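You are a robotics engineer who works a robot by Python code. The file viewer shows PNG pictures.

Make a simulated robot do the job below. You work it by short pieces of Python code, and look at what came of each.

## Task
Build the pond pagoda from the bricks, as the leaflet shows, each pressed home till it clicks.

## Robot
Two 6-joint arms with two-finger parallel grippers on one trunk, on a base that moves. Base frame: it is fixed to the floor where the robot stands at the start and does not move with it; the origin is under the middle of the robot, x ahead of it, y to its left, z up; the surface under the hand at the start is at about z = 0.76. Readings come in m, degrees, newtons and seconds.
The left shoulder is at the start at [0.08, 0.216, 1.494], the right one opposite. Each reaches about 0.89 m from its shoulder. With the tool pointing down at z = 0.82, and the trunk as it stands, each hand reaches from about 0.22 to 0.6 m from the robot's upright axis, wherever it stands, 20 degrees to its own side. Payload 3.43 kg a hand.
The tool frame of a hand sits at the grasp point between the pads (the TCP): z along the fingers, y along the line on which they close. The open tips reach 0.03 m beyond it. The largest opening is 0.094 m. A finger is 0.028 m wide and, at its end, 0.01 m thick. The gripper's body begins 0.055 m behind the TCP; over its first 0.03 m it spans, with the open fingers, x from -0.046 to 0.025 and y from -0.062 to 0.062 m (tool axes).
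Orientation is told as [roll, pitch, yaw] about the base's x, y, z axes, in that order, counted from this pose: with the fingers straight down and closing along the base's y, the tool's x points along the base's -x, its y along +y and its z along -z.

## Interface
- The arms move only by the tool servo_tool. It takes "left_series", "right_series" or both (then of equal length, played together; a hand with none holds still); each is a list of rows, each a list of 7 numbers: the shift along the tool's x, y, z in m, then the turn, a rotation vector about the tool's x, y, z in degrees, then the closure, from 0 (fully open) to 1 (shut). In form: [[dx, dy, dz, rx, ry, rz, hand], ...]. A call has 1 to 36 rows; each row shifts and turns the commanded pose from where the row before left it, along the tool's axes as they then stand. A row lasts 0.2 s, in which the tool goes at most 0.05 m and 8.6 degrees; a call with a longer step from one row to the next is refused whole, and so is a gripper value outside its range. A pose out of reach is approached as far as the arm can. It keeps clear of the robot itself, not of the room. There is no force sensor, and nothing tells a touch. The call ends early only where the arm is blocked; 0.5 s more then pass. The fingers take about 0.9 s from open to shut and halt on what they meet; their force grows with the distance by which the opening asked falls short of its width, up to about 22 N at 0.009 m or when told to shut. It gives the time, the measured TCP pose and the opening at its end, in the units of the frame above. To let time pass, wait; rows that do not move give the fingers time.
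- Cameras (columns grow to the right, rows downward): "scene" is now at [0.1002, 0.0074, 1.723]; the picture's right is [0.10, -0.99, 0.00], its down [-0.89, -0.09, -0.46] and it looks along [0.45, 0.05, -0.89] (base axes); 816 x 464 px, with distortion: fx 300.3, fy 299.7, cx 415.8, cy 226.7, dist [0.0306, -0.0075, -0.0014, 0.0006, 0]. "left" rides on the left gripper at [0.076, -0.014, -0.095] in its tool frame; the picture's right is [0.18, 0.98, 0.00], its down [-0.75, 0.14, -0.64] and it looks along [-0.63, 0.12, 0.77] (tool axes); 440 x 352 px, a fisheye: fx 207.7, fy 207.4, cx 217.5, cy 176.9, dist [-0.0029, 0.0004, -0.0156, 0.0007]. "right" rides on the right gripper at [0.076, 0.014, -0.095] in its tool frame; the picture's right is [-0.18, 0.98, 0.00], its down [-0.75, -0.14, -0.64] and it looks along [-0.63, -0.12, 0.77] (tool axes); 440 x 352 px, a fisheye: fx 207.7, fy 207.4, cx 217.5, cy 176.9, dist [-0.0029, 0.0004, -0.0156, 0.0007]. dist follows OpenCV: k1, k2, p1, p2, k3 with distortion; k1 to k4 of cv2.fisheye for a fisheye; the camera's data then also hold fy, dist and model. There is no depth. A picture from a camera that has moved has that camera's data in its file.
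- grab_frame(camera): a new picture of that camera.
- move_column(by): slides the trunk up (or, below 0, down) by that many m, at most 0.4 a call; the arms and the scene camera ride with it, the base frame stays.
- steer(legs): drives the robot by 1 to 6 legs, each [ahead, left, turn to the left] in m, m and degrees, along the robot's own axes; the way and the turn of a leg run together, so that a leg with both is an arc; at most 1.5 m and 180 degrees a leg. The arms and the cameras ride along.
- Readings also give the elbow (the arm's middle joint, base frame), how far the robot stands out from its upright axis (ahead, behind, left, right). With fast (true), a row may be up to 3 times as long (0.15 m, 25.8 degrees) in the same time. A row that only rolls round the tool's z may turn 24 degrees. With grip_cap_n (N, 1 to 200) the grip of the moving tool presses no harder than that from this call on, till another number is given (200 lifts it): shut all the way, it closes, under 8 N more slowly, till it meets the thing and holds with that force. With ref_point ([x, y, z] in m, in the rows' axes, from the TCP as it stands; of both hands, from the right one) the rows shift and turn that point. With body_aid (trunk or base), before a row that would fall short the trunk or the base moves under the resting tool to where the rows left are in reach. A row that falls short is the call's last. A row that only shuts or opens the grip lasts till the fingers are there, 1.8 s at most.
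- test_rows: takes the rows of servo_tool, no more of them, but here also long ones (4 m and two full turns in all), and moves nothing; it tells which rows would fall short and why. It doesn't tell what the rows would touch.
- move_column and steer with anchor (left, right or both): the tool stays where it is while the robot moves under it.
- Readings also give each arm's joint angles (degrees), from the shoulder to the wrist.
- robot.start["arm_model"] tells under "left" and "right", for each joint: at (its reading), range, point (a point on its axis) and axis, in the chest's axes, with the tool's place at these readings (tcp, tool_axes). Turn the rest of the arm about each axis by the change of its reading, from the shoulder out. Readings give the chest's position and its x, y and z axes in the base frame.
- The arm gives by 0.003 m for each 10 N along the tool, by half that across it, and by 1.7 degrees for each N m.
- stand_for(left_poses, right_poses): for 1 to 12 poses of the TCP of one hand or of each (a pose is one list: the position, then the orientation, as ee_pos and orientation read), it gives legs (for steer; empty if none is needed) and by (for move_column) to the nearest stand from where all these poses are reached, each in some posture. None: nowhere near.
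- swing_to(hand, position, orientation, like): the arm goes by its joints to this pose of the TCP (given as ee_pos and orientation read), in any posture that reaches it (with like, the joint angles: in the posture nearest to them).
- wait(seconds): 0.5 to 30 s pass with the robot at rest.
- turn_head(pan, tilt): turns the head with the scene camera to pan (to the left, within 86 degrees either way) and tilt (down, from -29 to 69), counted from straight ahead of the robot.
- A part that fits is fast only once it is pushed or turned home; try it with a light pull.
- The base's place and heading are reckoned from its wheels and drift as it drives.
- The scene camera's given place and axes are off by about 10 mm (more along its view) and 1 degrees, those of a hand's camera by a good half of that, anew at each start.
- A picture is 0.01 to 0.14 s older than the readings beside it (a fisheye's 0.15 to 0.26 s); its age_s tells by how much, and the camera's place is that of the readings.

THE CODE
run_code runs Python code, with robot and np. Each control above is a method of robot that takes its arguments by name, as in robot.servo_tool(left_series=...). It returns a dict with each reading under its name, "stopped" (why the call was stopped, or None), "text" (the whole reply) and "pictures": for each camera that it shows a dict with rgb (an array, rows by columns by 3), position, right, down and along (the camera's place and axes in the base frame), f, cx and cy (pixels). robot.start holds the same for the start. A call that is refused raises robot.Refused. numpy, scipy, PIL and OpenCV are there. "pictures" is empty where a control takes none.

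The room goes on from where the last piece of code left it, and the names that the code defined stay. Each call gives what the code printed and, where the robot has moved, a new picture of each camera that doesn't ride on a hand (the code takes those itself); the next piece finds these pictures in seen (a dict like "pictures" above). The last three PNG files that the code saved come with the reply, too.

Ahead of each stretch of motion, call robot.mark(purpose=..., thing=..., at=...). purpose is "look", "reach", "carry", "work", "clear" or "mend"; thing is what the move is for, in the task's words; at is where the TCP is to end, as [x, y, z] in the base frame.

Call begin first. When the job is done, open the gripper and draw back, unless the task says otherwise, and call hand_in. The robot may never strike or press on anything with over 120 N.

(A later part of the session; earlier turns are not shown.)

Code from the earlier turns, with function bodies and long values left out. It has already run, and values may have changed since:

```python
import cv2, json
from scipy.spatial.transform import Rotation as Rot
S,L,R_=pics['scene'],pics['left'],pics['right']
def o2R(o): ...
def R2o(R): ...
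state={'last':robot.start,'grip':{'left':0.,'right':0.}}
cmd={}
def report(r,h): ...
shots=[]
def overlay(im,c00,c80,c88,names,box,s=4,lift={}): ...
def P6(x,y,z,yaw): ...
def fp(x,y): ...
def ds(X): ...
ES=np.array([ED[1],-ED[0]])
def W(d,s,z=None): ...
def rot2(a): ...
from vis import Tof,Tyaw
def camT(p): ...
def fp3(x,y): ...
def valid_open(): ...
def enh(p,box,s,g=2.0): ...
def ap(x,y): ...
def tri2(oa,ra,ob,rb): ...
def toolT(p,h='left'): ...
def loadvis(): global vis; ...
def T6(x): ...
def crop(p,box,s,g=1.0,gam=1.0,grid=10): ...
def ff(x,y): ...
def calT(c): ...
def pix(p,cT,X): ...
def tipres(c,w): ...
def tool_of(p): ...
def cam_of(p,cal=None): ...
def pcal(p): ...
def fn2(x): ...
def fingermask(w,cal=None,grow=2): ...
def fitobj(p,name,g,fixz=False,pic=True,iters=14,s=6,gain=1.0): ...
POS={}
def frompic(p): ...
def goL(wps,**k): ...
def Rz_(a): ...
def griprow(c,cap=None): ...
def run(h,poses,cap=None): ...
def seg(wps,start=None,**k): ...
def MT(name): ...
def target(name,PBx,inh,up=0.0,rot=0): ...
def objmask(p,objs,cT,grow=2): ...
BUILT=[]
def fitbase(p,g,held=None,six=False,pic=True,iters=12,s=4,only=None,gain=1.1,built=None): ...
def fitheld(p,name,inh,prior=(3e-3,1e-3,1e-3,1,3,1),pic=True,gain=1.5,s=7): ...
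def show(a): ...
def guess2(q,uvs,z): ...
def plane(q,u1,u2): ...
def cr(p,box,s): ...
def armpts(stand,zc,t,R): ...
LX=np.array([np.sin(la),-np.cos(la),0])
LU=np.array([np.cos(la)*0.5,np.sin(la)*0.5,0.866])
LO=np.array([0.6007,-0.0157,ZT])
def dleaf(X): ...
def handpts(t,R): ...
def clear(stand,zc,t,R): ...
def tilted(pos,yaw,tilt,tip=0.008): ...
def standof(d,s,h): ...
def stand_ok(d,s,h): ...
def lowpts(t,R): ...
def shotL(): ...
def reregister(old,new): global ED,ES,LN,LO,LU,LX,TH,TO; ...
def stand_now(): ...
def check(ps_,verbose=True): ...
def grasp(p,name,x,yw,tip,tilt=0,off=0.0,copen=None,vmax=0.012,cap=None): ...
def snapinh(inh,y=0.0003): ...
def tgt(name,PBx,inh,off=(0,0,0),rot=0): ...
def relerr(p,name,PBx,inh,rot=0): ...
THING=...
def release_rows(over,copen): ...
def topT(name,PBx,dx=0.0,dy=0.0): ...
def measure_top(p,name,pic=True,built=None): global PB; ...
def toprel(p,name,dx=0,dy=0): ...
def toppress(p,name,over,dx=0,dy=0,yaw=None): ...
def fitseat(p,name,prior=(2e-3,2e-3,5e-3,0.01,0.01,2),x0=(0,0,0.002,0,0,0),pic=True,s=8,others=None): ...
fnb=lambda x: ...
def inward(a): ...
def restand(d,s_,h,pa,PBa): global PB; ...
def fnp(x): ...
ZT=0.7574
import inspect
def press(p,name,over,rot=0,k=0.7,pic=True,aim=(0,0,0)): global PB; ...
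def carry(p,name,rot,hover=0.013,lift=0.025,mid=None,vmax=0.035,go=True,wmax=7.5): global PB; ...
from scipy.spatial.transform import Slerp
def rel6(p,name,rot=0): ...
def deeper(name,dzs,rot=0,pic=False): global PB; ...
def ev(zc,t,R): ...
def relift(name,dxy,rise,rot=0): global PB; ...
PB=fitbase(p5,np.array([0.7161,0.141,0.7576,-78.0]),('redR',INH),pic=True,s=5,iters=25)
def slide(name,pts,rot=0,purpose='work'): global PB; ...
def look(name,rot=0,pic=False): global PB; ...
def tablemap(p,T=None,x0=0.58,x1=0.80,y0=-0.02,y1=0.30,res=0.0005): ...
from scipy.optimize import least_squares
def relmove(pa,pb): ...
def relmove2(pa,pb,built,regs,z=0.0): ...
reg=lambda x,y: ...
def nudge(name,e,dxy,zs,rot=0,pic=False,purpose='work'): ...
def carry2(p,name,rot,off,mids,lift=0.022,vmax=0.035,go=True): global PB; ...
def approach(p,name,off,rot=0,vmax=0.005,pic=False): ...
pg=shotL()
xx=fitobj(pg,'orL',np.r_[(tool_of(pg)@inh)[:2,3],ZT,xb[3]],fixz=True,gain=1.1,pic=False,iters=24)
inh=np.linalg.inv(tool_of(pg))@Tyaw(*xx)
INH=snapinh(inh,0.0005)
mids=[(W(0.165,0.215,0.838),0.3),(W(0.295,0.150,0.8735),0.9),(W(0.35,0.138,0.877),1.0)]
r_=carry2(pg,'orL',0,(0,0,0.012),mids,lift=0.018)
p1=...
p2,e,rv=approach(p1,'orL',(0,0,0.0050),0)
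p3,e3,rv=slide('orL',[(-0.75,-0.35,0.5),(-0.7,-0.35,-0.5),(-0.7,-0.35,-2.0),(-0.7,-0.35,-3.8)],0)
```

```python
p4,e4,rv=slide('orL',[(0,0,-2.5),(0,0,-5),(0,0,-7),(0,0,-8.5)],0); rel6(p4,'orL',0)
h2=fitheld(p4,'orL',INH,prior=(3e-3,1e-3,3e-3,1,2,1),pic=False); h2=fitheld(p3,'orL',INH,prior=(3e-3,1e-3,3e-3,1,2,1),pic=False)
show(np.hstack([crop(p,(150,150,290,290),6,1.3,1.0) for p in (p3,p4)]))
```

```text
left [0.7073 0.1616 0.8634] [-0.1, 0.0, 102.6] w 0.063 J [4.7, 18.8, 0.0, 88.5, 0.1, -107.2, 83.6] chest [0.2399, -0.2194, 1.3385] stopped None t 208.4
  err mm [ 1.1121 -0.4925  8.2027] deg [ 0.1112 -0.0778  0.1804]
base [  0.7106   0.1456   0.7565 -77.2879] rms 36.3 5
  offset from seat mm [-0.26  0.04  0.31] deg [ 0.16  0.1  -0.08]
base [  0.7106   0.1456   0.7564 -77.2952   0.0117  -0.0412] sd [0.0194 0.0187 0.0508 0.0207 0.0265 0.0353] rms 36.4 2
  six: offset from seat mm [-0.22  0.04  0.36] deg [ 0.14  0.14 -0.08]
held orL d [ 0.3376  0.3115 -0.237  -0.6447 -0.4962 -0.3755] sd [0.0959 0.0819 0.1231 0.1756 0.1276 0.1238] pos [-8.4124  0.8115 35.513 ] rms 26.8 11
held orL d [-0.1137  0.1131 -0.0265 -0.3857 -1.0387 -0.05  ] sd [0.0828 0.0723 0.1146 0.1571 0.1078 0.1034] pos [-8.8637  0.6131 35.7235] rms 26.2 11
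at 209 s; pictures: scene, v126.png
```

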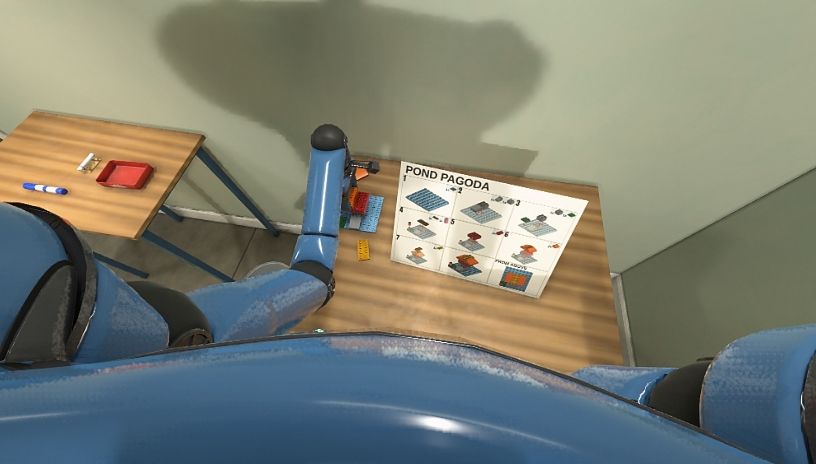

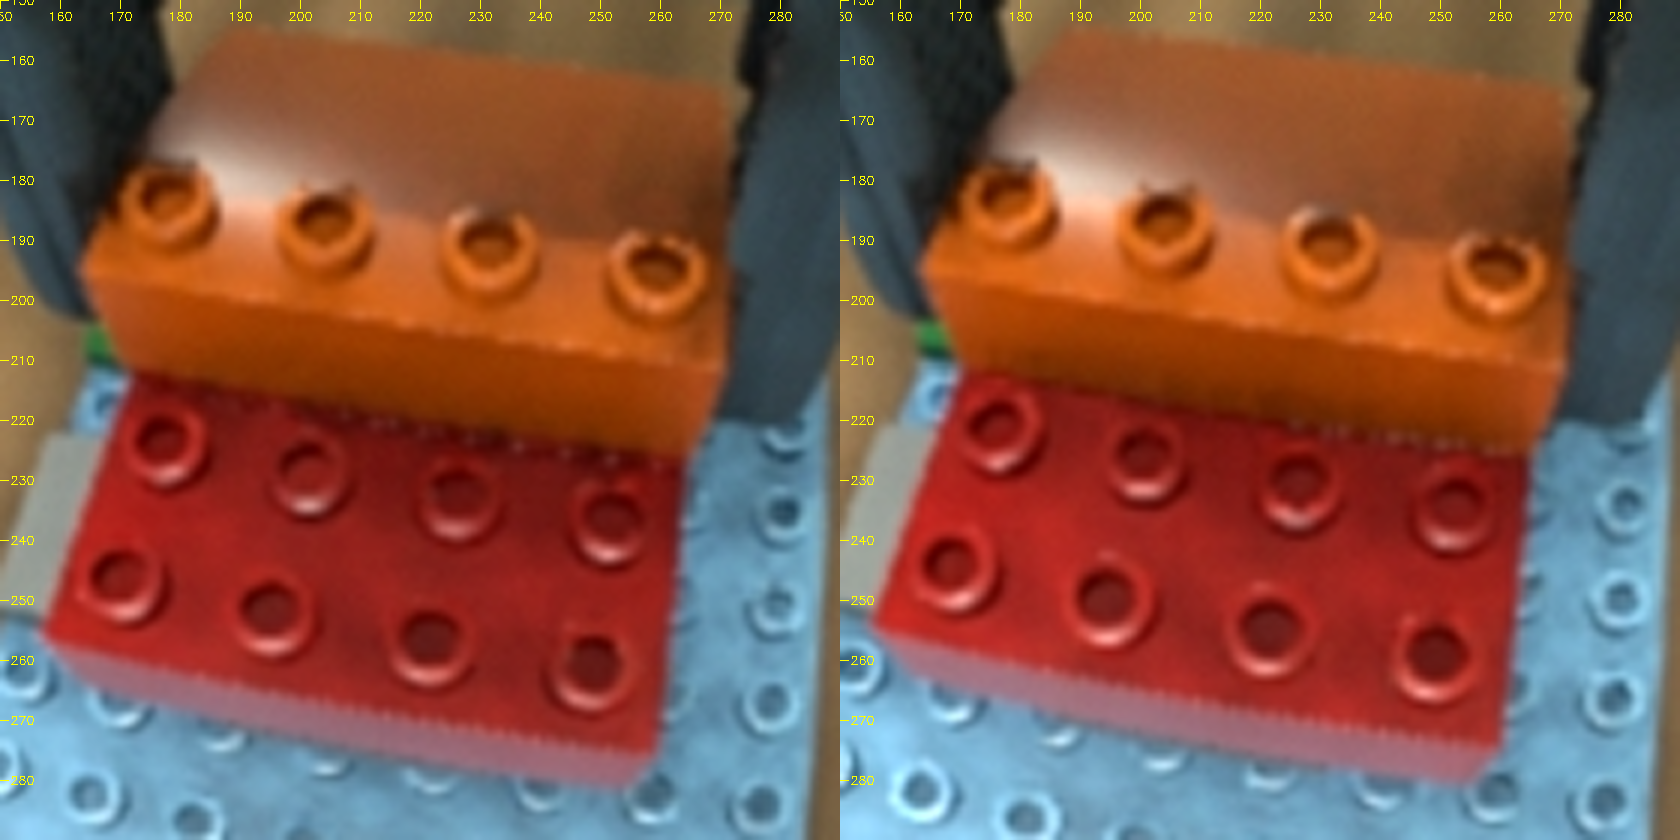

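```python
BUILT.append('orL')
st,zc=stand_now()
t0,R=cmd['left']; t1=t0+[0,0,0.0086]; c0=0.2; c=0.17
TL=4
p1o=POS['or1'].copy()
g,Rg=tilted(p1o[:2]+rot2(p1o[3])@[0,0.007],p1o[3]+90,TL,0.0062); hd=np.r_[rot2(p1o[3]+90)@[1,0],0]
DZ=0.055
hov=g+[0,0,0.03]-0.025*hd; pre=hov+[0,0,DZ]
up=t1+[0,0,0.027]
ps0=[(t0+[0,0,0.0048],R,1),(t1,R,1),(t1,R,c0),(t1+[0,0,0.009],R,c0),(t1+[0,0,0.021],R,c0),(up,R,c0)]
ps1=seg([(0.5*(up+pre)+[0,0.004,0.006],o2R([0,-2,80]),c),(pre,Rg,c)],start=ps0[-1],vmax=0.035)
for t,Rr,_ in ps0+ps1: print(t,ds(t)[0],R2o(Rr).round(0),ev(zc,t,Rr))
print(check(ps0+ps1)); print('grasp',ev(zc-DZ,g,Rg),ds(g))
def bbox(t,R): return t+np.array([[x,y,z] for x in(-0.046,0.025) for y in(-0.062,0.062) for z in(-0.055,-0.085)])@R.T
print('bbox max d',ds(bbox(g,Rg))[:,0].max(),ds(bbox(pre,Rg))[:,0].max())
sc=[p for p in shots if p['cam']=='scene']; print(len(sc),[p['read']['clock'] for p in sc])
```

```text
[0.7062 0.1621 0.86  ] [0.3867 0.1412] [  0.   0. 102.] leaf 0.067 wall 0.178 j1 5 j2 19 j4 88 j6 107 in -0.013
[0.7062 0.1621 0.8638] [0.3867 0.1412] [  0.   0. 102.] leaf 0.067 wall 0.178 j1 5 j2 19 j4 88 j6 108 in -0.013
[0.7062 0.1621 0.8638] [0.3867 0.1412] [  0.   0. 102.] leaf 0.067 wall 0.178 j1 5 j2 19 j4 88 j6 108 in -0.013
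[0.7062 0.1621 0.8728] [0.3867 0.1412] [  0.   0. 102.] leaf 0.067 wall 0.178 j1 5 j2 19 j4 90 j6 109 in -0.013
[0.7062 0.1621 0.8848] [0.3867 0.1412] [  0.   0. 102.] leaf 0.067 wall 0.178 j1 5 j2 20 j4 91 j6 111 in -0.013
[0.7062 0.1621 0.8908] [0.3867 0.1412] [  0.   0. 102.] leaf 0.067 wall 0.178 j1 5 j2 20 j4 92 j6 112 in -0.013
[0.7168 0.1668 0.8909] [0.3981 0.1391] [-0. -0. 99.] leaf 0.070 wall 0.165 j1 5 j2 22 j4 89 j6 111 in -0.014
[0.7362 0.1752 0.891 ] [0.4189 0.1354] [-0. -1. 92.] leaf 0.075 wall 0.142 j1 5 j2 25 j4 84 j6 109 in -0.015
[0.7556 0.1837 0.8911] [0.4397 0.1317] [-0. -2. 85.] leaf 0.083 wall 0.120 j1 5 j2 28 j4 79 j6 106 in -0.017
[0.7741 0.1911 0.8902] [0.4595 0.1287] [-0. -2. 78.] leaf 0.091 wall 0.101 j1 5 j2 32 j4 73 j6 104 in -0.018
[0.7908 0.1963 0.8871] [0.4769 0.1276] [-0. -3. 71.] leaf 0.096 wall 0.084 j1 4 j2 34 j4 68 j6 101 in -0.018
[0.8074 0.2014 0.884 ] [0.4943 0.1264] [-0. -3. 64.] leaf 0.103 wall 0.068 j1 4 j2 37 j4 62 j6 97 in -0.019
[0.8241 0.2066 0.8809] [0.5117 0.1253] [-0. -4. 57.] leaf 0.111 wall 0.053 j1 4 j2 41 j4 56 j6 93 in -0.020
[0.8316 0.2089 0.8795] [0.5195 0.1248] [ 0. -4. 54.] leaf 0.116 wall 0.047 j1 4 j2 42 j4 53 j6 91 in -0.020
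14 rows {'leaf': 0.067, 'wall': 0.047, 'j4': 52.581, 'j6': 111.997, 'j1': 4.804} every row is in reach
True
grasp leaf 0.133 wall 0.028 j1 6 j2 50 j4 32 j6 79 in -0.030 [[0.5385 0.1085]]
bbox max d 0.6107646877427421 0.5917452677938287
3 [5.2, 16.3, 32.0]
at 209 s; pictures: scene
```

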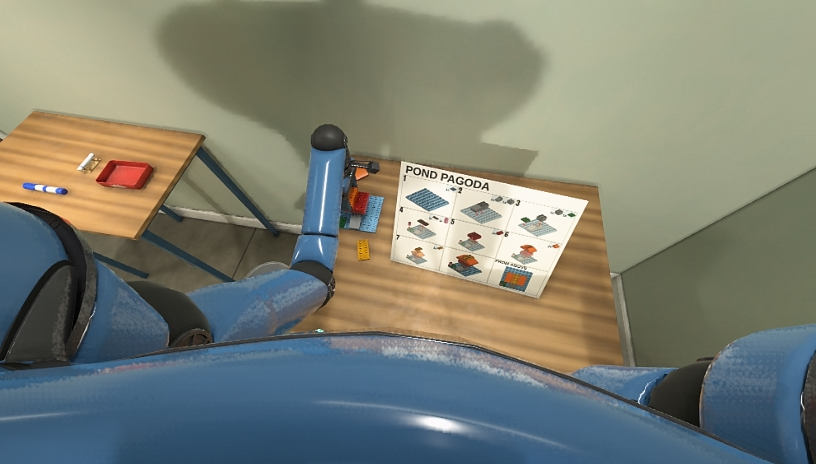

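```python
pr_=robot.grab_frame(camera='right')['pictures']['right']
show(cv2.resize(pr_['rgb'][::-1,::-1],None,fx=3,fy=3,interpolation=cv2.INTER_CUBIC)); print(pr_['position'],pr_['along'])
```

```text
[ 0.3569 -0.7418  0.9391] [ 0.3343  0.5494 -0.7657]
at 209 s; pictures: v127.png
```

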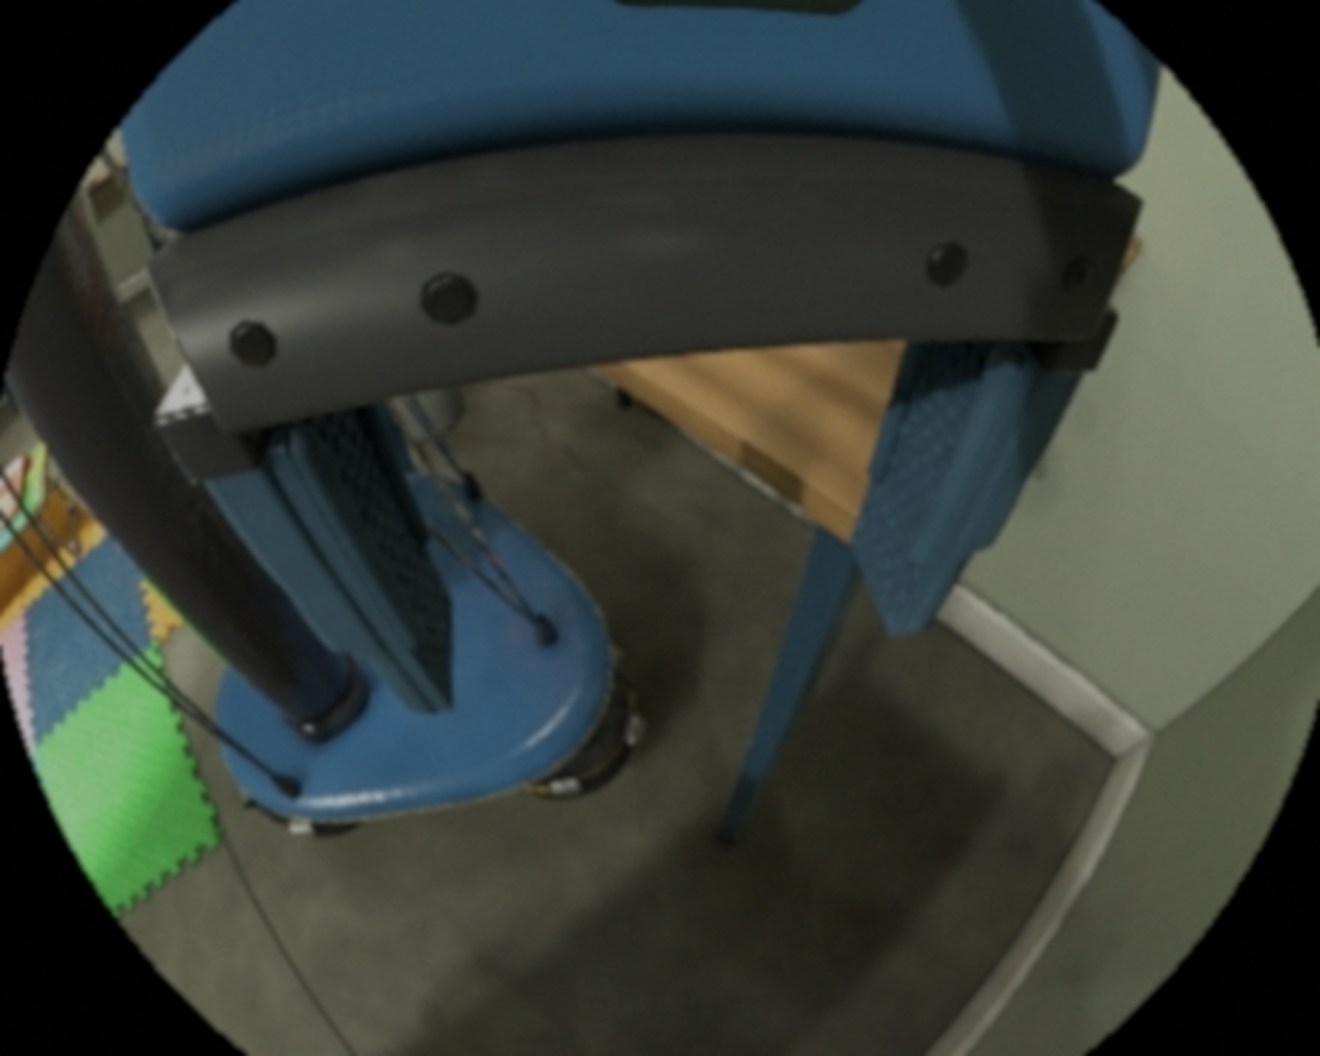

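```python
robot.mark(purpose='clear',thing=THING['orL'],at=[float(v) for v in up])
run('left',ps0)
robot.mark(purpose='reach',thing=THING['orR'],at=[float(v) for v in g])
run('left',ps1)
r=robot.move_column(by=-DZ); state['last']=r; report(r,'left')
ph=shotL(); frompic(ph)
xb=fitobj(ph,'orR',p1o,fixz=True,gain=1.0,iters=24)
xf=fitobj(ph,'orR',xb,fixz=False,pic=False)
show(crop(ph,(0,0,440,352),3,1.2,grid=0))
```

```text
left [0.7064 0.1614 0.8916] [0.0, 0.1, 102.6] w 0.0749 J [4.7, 19.6, 0.0, 92.6, 0.1, -112.1, 83.7] chest [0.2429, -0.2197, 1.3396] stopped None t 210.9
  err mm [ 0.2121 -0.6925  0.8027] deg [-0.0081 -0.0018  0.1804]
left [0.8309 0.2095 0.8798] [0.3, -3.7, 54.1] w 0.0779 J [4.3, 41.6, 0.0, 53.4, -2.3, -92.0, 35.4] chest [0.2429, -0.2196, 1.3396] stopped None t 212.9
  err mm [-0.6819  0.5916  0.2965] deg [-0.0667  0.4185  0.2319]
left [0.8315 0.2086 0.8242] [0.2, -3.7, 54.3] w 0.0779 J [4.3, 41.7, 0.0, 53.1, -2.3, -91.9, 35.5] chest [0.2423, -0.2194, 1.2855] stopped None t 214.2
orR [  0.8422   0.2229   0.7574 -35.4713] sd [0.0239 0.017  0.0099 0.0487] rms 16.8 7
orR [  0.8423   0.2231   0.7569 -35.4655] sd [0.0325 0.0389 0.0856 0.0486] rms 16.8 6
at 215 s; pictures: scene, v128.png, v129.png
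```

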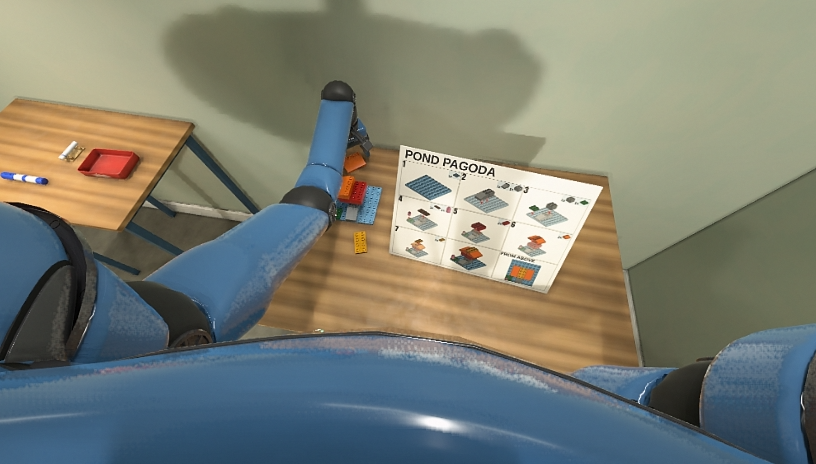

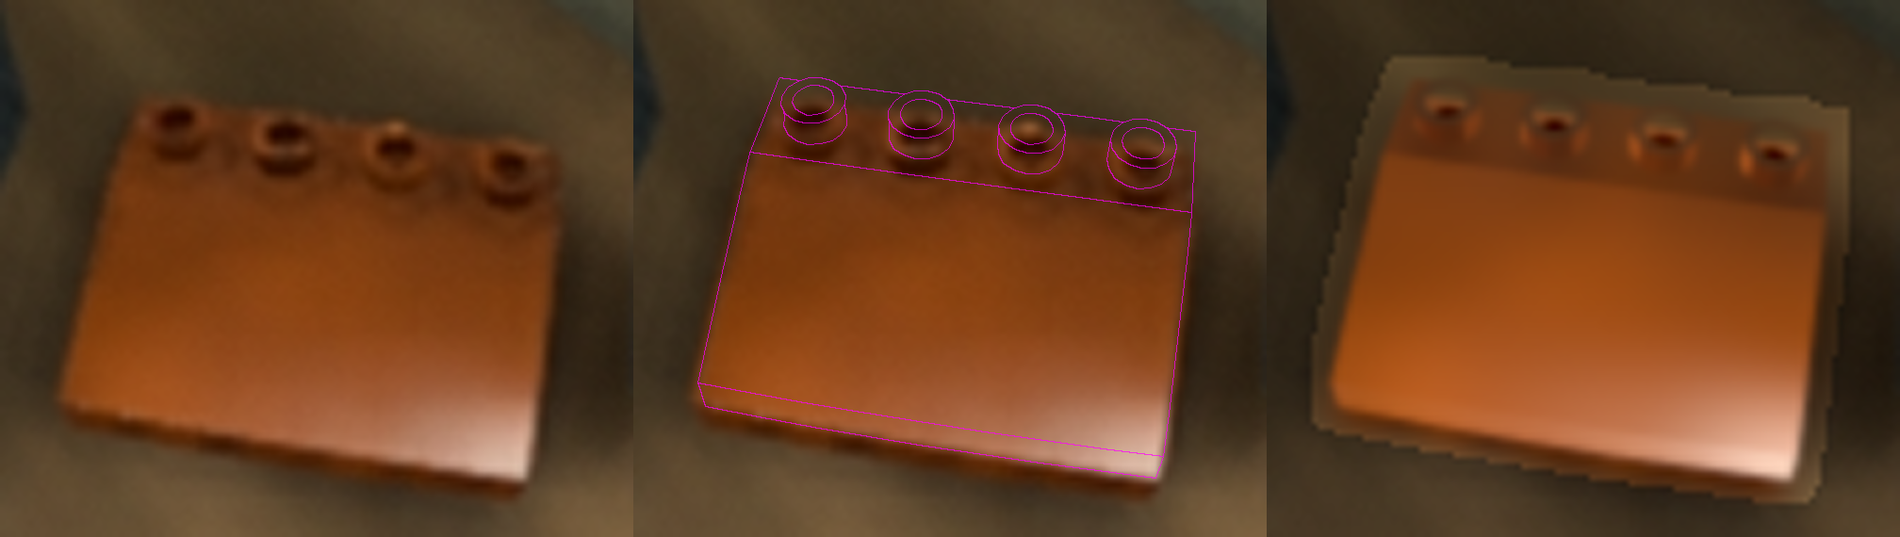

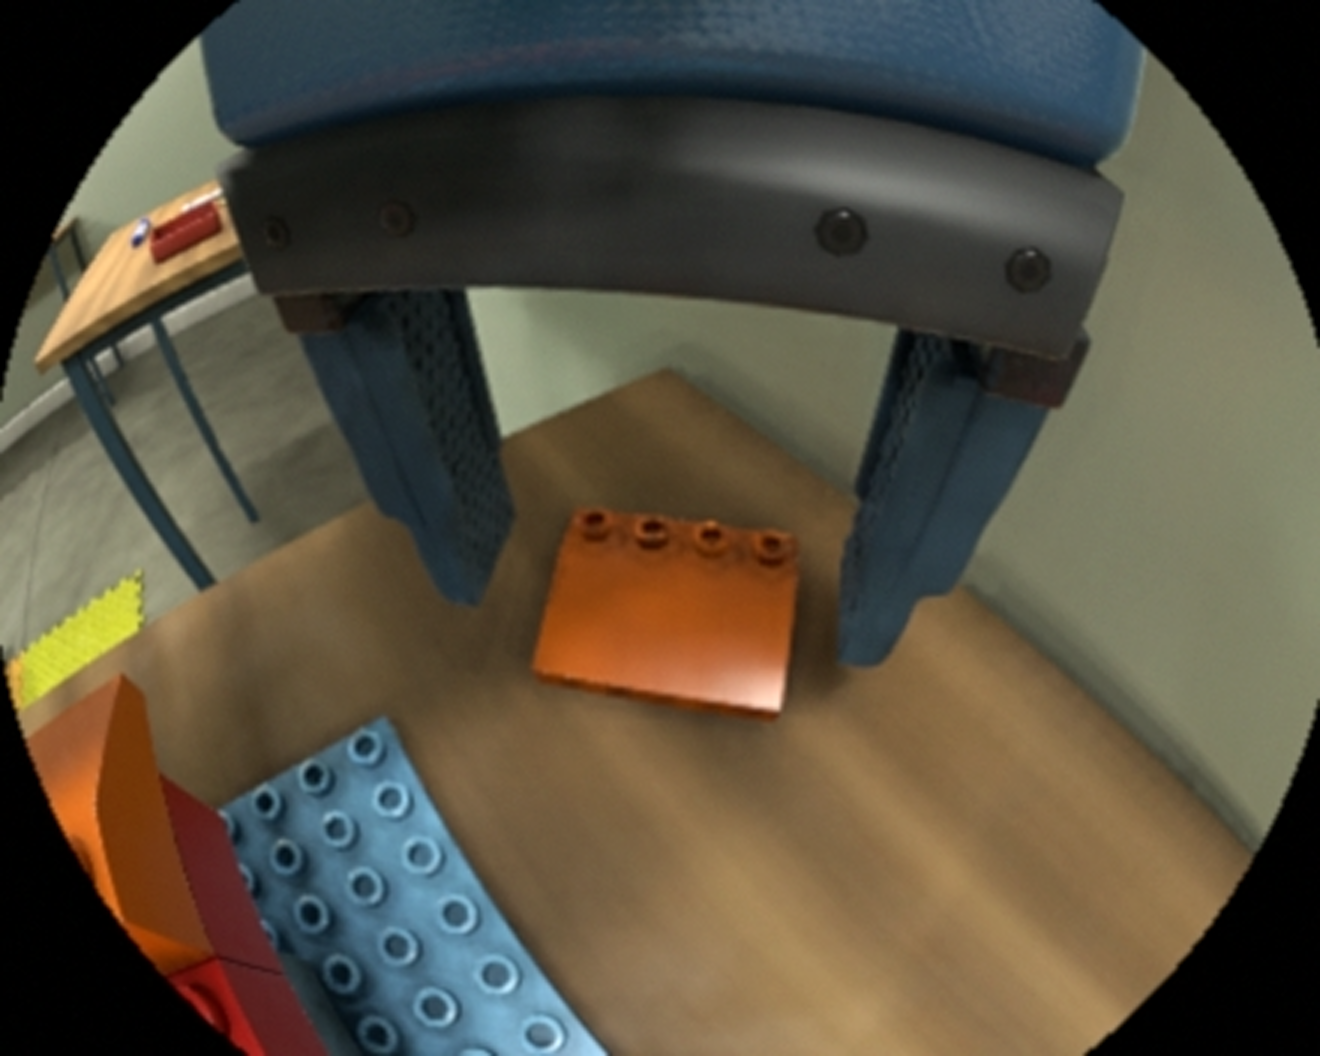

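```python
g0=xb.copy(); g0[:2]-=0.0036*hd[:2]
xb=fitobj(ph,'orR',g0,fixz=True,gain=1.0,iters=24); xf=fitobj(ph,'orR',xb,fixz=False,pic=False)
def back(p,uv3,z=ZT):
    cT=cam_of(p); tgt_=np.array(fp3(*uv3),float)
    s=least_squares(lambda q:pix(L,cT,np.array([[q[0],q[1],z]]))[0]-tgt_,[0.86,0.2]); return s.x
for uv in ((668,368),(850,492),(975,590),(1250,850)): q=back(ph,uv); print(uv,q,ds(q))
```

```text
orR [  0.8403   0.2201   0.7574 -35.7065] sd [0.0199 0.0165 0.0099 0.0393] rms 14.1 12
orR [  0.8406   0.2207   0.7561 -35.7356] sd [0.025  0.0292 0.0622 0.036 ] rms 12.6 6
(668, 368) [0.8968 0.3404] [[0.6135 0.012 ]]
(850, 492) [0.9207 0.2436] [[0.6143 0.1117]]
(975, 590) [0.9324 0.1893] [[0.613  0.1672]]
(1250, 850) [0.9605 0.0539] [[0.6089 0.3055]]
at 215 s; pictures: v130.png
```

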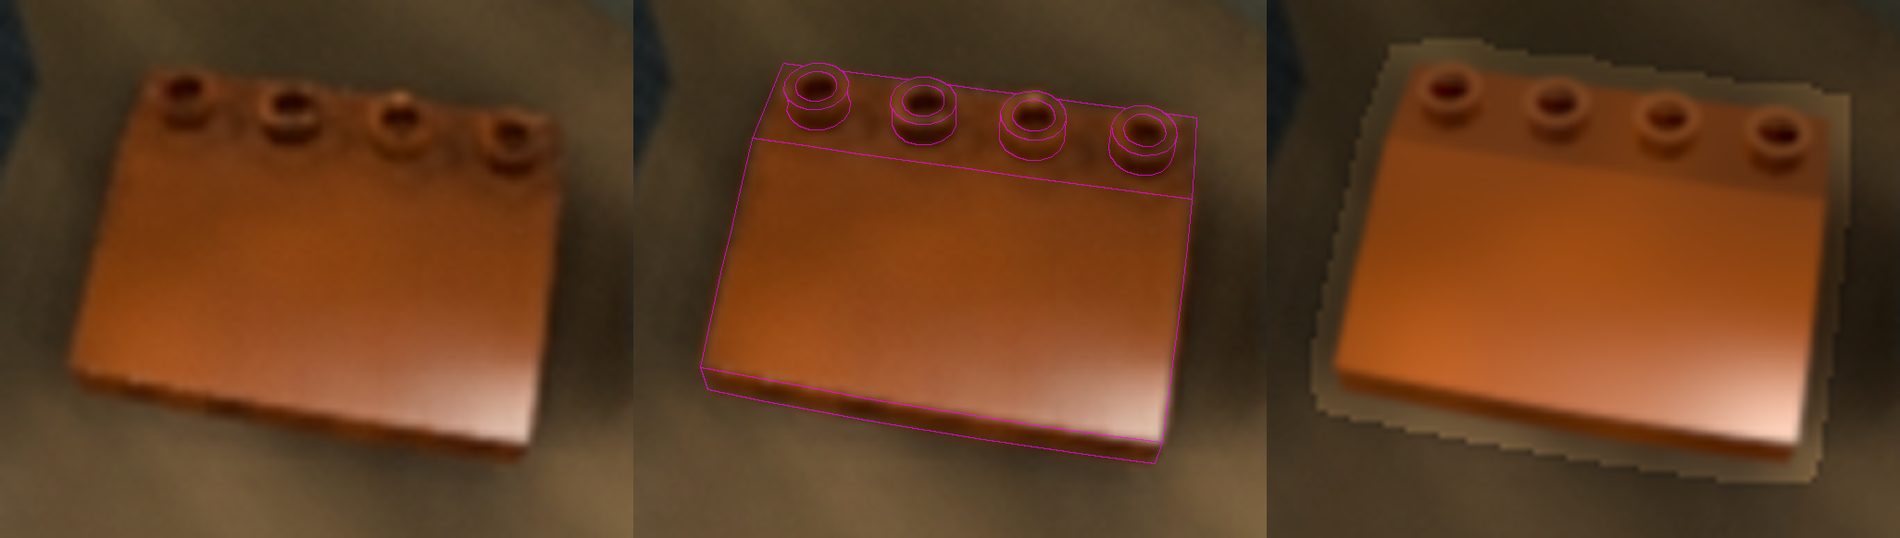

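```python
pg,inh=grasp(ph,'orR',xb,xb[3]+90,0.0058,tilt=TL,off=0.0065)
pg=shotL(); xx=fitobj(pg,'orR',np.r_[(tool_of(pg)@inh)[:2,3],ZT,xb[3]],fixz=True,gain=1.1,pic=False,iters=24); xf=fitobj(pg,'orR',xx,gain=1.1)
for x_ in (xx,xf): print((np.linalg.inv(tool_of(pg))@Tyaw(*x_))[:3,3]*1e3)
print(R2o(tool_of(pg)[:3,:3]))
```

```text
6 rows {'leaf': 0.122, 'wall': 0.032, 'j4': 37.43, 'j6': 90.17, 'j1': 5.356} every row is in reach
left [0.8427 0.2253 0.7955] [-0.1, -4.3, 54.3] w 0.0629 J [5.4, 46.5, 0.0, 38.8, -2.3, -81.8, 34.7] chest [0.2424, -0.2194, 1.2855] stopped None t 217.1
  err mm [-0.1281  1.5988  1.3965] deg [ 0.1854 -0.2561 -0.0007]
tool [0.8426 0.2247 0.7956] aim [0.8428 0.2237 0.7941]
orR [  0.8396   0.2214   0.7574 -35.2851] sd [0.0124 0.012  0.0098 0.0291] rms 16.9 7
in hand mm [ 7.1976  0.6041 37.7517]
orR [  0.8396   0.2213   0.7574 -35.2786] sd [0.0128 0.012  0.0098 0.0281] rms 16.5 5
orR [  0.8397   0.2215   0.757  -35.2311] sd [0.0197 0.0174 0.0433 0.027 ] rms 16.4 5
[ 7.1562  0.6055 37.752 ]
[ 6.9903  0.5824 38.1788]
[-0.1727 -4.0052 54.2878]
at 218 s; pictures: scene, v131.png, v132.png
```

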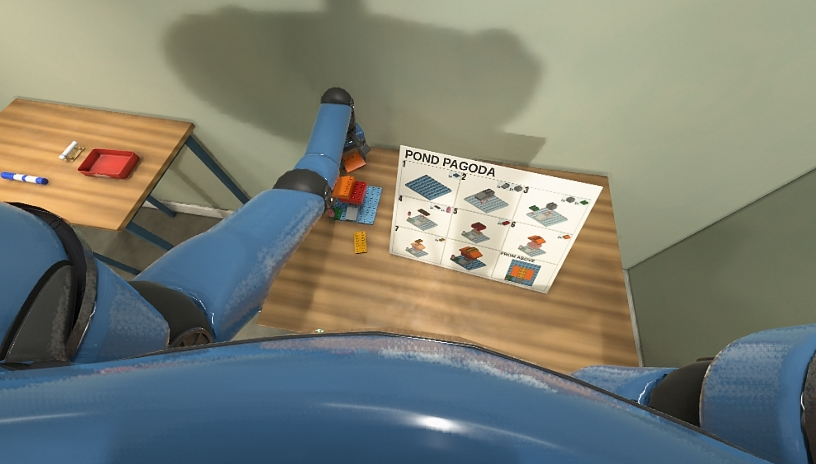

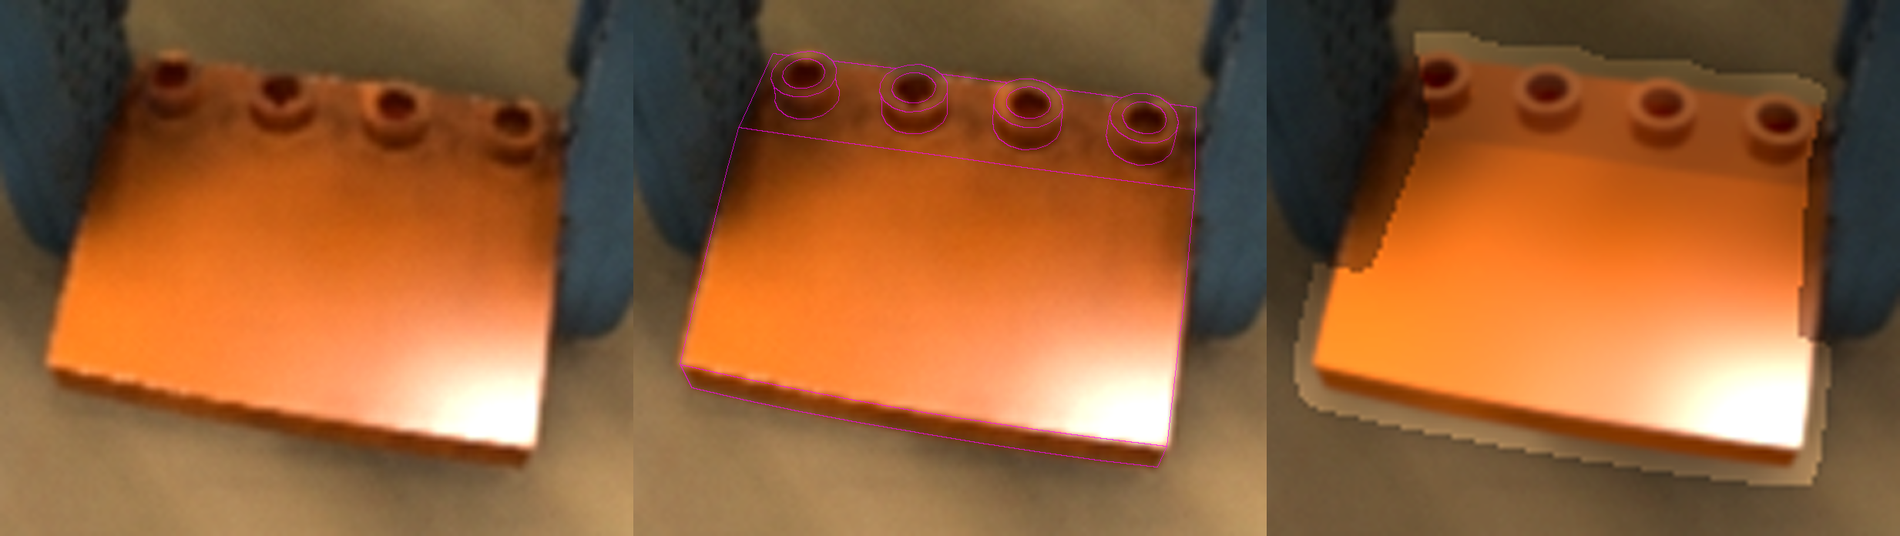

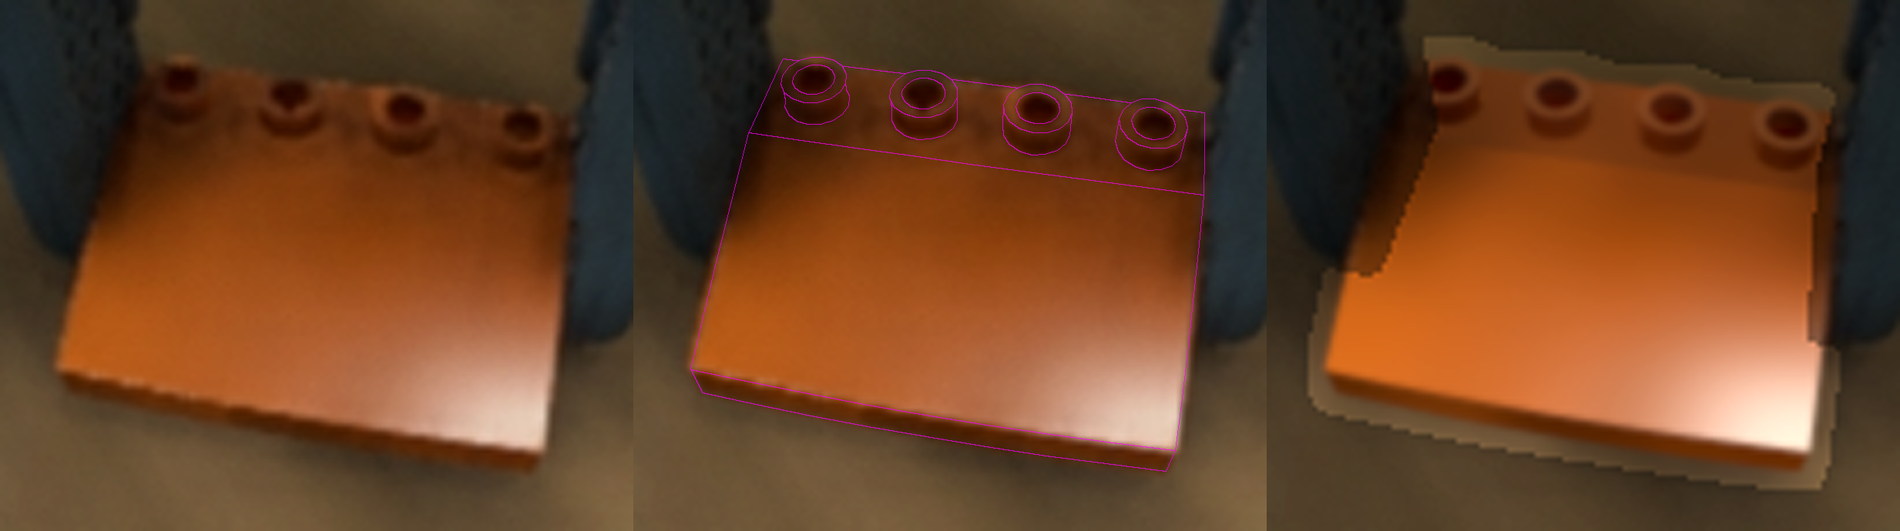

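```python
inh=np.linalg.inv(tool_of(pg))@Tyaw(*xx); inh[:3,3]=[0.0071,0.00055,0.0379]; INH=snapinh(inh,0.00055); print(INH); ROT=0
t_,R_=tgt('orR',PB,INH,(0,0,0),0)
robot.mark(purpose='carry',thing=THING['orR'],at=[float(v) for v in t_])
r=robot.move_column(by=0.105); state['last']=r; report(r,'left')
pu=shotL(); frompic(pu); st,zc=stand_now()
t0,R0=cmd['left']; t,R=tgt('orR',PB,INH,(0.002,0,0.025),0); sl=Slerp([0,1],Rot.from_matrix([R0,R]))
tm=0.45*t0+0.55*t; tm[:2]-=0.012*ES
ps_=seg([(tm,sl(0.62).as_matrix(),1),(t,R,1)],vmax=0.03)
for tt,Rr,_ in ps_: print(tt,ds(tt)[0],R2o(Rr).round(0),ev(zc,tt,Rr))
print(check(ps_)); print(LO,LX,LU,ds(LO),ds(LO+0.306*LU),(LO+0.306*LU)[2])
```

```text
[[ 0.     -0.9976 -0.0698  0.0071]
 [-1.      0.      0.      0.0006]
 [-0.      0.0698 -0.9976  0.0379]
 [ 0.      0.      0.      1.    ]]
left [0.8415 0.2256 0.8986] [-0.2, -4.0, 54.3] w 0.0629 J [5.4, 46.3, 0.0, 39.4, -2.3, -82.3, 34.8] chest [0.242, -0.2178, 1.3882] stopped None t 219.5
[0.8327 0.2188 0.8989] [0.5229 0.1154] [ 3. -7.  4.] leaf 0.122 wall 0.042 j1 5 j2 43 j4 45 j6 85 in -0.024
[0.8156 0.2086 0.8976] [0.5039 0.1213] [ 3. -7. 11.] leaf 0.109 wall 0.059 j1 4 j2 39 j4 53 j6 89 in -0.020
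[0.7986 0.1984 0.8964] [0.485  0.1273] [ 3. -6. 18.] leaf 0.098 wall 0.076 j1 4 j2 35 j4 60 j6 92 in -0.016
[0.7815 0.1882 0.8952] [0.466  0.1333] [ 3. -6. 25.] leaf 0.085 wall 0.095 j1 3 j2 31 j4 66 j6 95 in -0.013
[0.7637 0.1748 0.8939] [0.4456 0.1422] [ 3. -6. 32.] leaf 0.069 wall 0.116 j1 2 j2 27 j4 72 j6 98 in -0.009
[0.7442 0.1543 0.8924] [0.4218 0.1576] [ 3. -6. 38.] leaf 0.048 wall 0.140 j1 1 j2 23 j4 78 j6 101 in -0.002
[0.7246 0.1339 0.8909] [0.3981 0.1729] [ 3. -6. 45.] leaf 0.028 wall 0.166 j1 -1 j2 20 j4 84 j6 103 in 0.003
[0.7158 0.1247 0.8902] [0.3874 0.1799] [ 3. -6. 48.] leaf 0.021 wall 0.177 j1 -2 j2 18 j4 86 j6 104 in 0.005
8 rows {'leaf': 0.021, 'wall': 0.042, 'j4': 44.686, 'j6': 103.767, 'j1': 5.024} every row is in reach
True
[ 0.6011 -0.0159  0.7573] [ 0.117  -0.9931  0.    ] [0.4966 0.0585 0.866 ] [[0.2431 0.2899]] [[0.3951 0.3078]] 1.0222959999999999
at 220 s; pictures: scene
```

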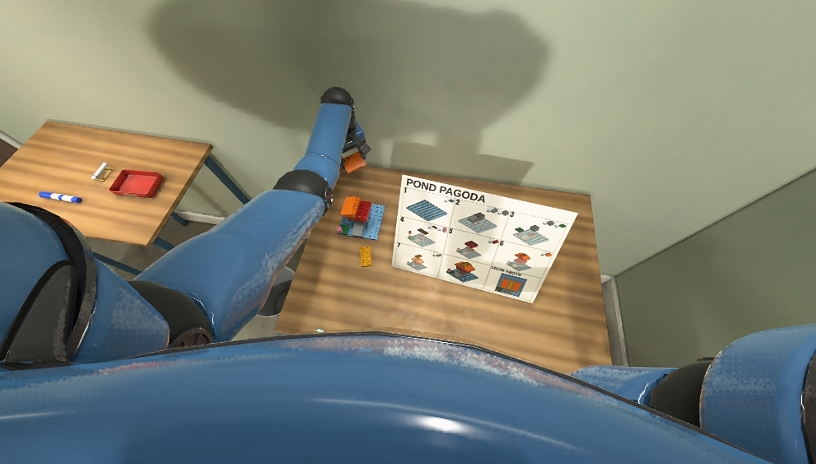

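```python
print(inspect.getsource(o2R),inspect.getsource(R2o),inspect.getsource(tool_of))
Rstart=R0.copy(); R0=np.diag([-1.,1,-1]); print(R2o(Rstart),R2o(R),state['last']['left_orientation'])
for tt,Rr,_ in ps_: print(tt,ds(tt)[0],R2o(Rr).round(0),ev(zc,tt,Rr))
print(check(ps_))
```

```text
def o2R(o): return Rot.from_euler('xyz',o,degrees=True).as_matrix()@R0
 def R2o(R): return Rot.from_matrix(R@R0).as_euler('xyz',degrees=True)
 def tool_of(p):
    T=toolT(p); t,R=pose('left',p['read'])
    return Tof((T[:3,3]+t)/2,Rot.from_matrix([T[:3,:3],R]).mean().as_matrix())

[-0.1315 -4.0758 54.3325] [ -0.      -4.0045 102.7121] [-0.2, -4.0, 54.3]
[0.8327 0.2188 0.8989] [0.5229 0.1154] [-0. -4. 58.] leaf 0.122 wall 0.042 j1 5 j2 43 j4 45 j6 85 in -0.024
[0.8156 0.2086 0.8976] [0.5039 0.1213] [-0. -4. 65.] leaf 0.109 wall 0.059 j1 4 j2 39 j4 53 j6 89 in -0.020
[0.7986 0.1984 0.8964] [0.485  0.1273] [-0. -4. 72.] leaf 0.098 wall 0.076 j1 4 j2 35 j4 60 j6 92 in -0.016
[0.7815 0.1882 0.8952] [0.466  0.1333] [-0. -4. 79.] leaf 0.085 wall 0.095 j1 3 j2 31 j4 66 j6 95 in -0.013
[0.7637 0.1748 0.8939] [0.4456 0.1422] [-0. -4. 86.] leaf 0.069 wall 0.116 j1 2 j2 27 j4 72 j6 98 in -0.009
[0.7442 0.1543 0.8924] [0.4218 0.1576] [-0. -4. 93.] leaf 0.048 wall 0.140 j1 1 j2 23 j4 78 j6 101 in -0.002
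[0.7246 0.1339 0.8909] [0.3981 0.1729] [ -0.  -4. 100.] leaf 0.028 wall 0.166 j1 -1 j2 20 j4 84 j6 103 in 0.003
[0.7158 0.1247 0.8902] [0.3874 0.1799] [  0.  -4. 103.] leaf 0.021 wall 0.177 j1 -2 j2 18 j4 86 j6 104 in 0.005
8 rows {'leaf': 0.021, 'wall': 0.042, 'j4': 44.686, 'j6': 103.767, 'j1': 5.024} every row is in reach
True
at 220 s; pictures: scene
```

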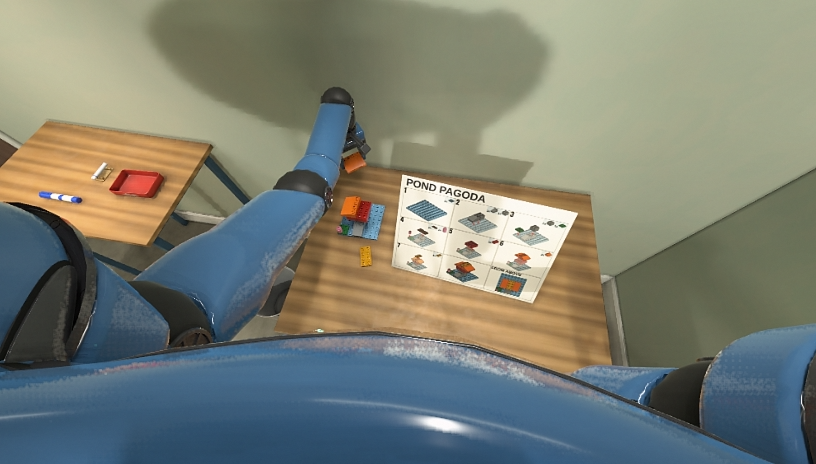

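```python
s_=seen['scene']; 
def sproj(s_,P,dz=0):
    Rm=np.array([s_['right'],s_['down'],s_['along']]); X=(np.atleast_2d(P)-(np.array(s_['position'])+[0,0,dz]))@Rm.T
    K=np.array([[300.3,0,415.8],[0,299.7,226.7],[0,0,1]]); return cv2.projectPoints(X,np.zeros(3),np.zeros(3),K,np.array([0.0306,-0.0075,-0.0014,0.0006,0]))[0][:,0]
hp=handpts(np.array([0.7073,0.1616,0.8634]),o2R([0,0,102.6]))[-8:]
print(sproj(s_,hp,1.3385-1.3882).round(1)); print('leaf corner',sproj(s_,[LO+0.306*LU,LO],1.3385-1.3882).round(1),'now',sproj(s_,[LO+0.306*LU,LO]).round(1))
print('cam centre',sproj(s_,np.array([0.7073,0.1616,0.8634])+o2R([0,0,102.6])@[0.076,-0.014,-0.095],1.3385-1.3882))
show(cv2.resize(s_['rgb'][130:290,300:460],None,fx=7,fy=7,interpolation=cv2.INTER_CUBIC))
```

```text
[[369.7 162.5]
 [372.1 173.8]
 [365.8 175.2]
 [368.4 186. ]
 [385.3 164.7]
 [386.9 175.9]
 [381.8 177.4]
 [383.5 188.2]]
leaf corner [[410.  164.4]
 [396.6 265.1]] now [[410.3 177.6]
 [397.6 271. ]]
cam centre [[375.8443 174.8102]]
at 220 s; pictures: v133.png
```

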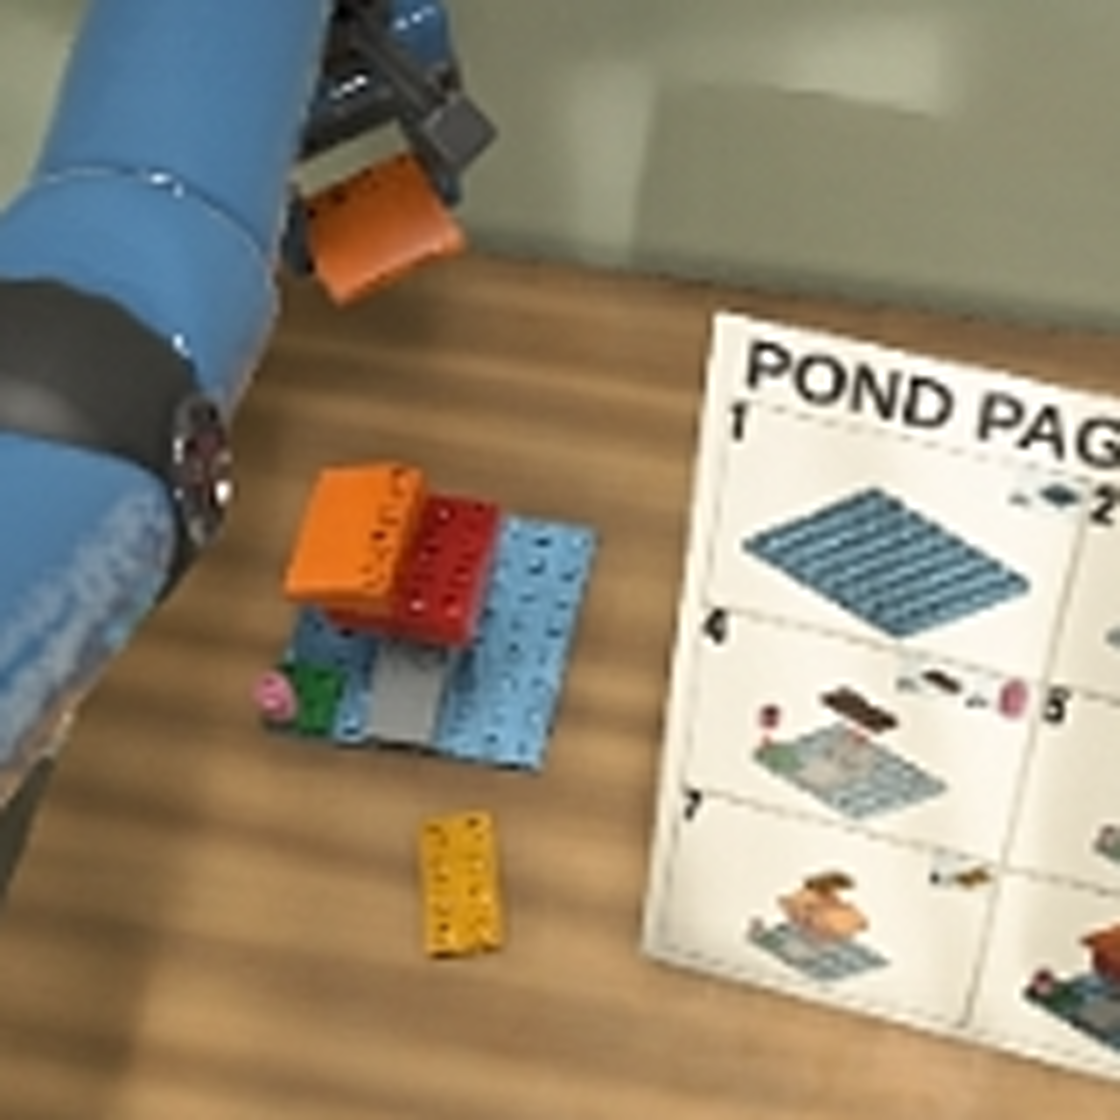

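```python
t,R=tgt('orR',PB,INH,(0.002,0,0.0255),0)
tm=0.45*t0+0.55*t; tm[:2]-=0.010*ES; tm[2]=0.900
tn=t+[0.012,0.008,0.006]
ps_=seg([(tm,sl(0.62).as_matrix(),1),(tn,sl(0.97).as_matrix(),1),(t,R,1)],vmax=0.028)
if check(ps_):
    run('left',ps_); state.pop('lastrel',None); p1,e,rv=look('orR',0,pic=True); rel6(p1,'orR',0)
```

```text
8 rows {'leaf': 0.021, 'wall': 0.042, 'j4': 45.061, 'j6': 103.852, 'j1': 4.989} every row is in reach
left [0.7159 0.1279 0.8918] [-0.3, -4.3, 102.5] w 0.0629 J [-1.6, 17.9, 0.0, 86.1, -4.4, -103.7, 88.7] chest [0.2415, -0.2178, 1.3882] stopped None t 222.0
  err mm [0.0642 3.25   1.1243] deg [ 0.3536 -0.2275 -0.2338]
base [  0.7103   0.1458   0.7576 -77.2746] rms 39.6 4
  offset from seat mm [-0.04  1.5  24.73] deg [ 0.19  0.25 -0.38]
base [  0.7103   0.1457   0.7575 -77.2768   0.1816  -0.3233] sd [0.0386 0.0475 0.1015 0.0403 0.1075 0.1296] rms 39.4 11
  six: offset from seat mm [ 0.45  1.81 24.78] deg [ 0.01  0.58 -0.37]
at 222 s; pictures: scene, v134.png
```

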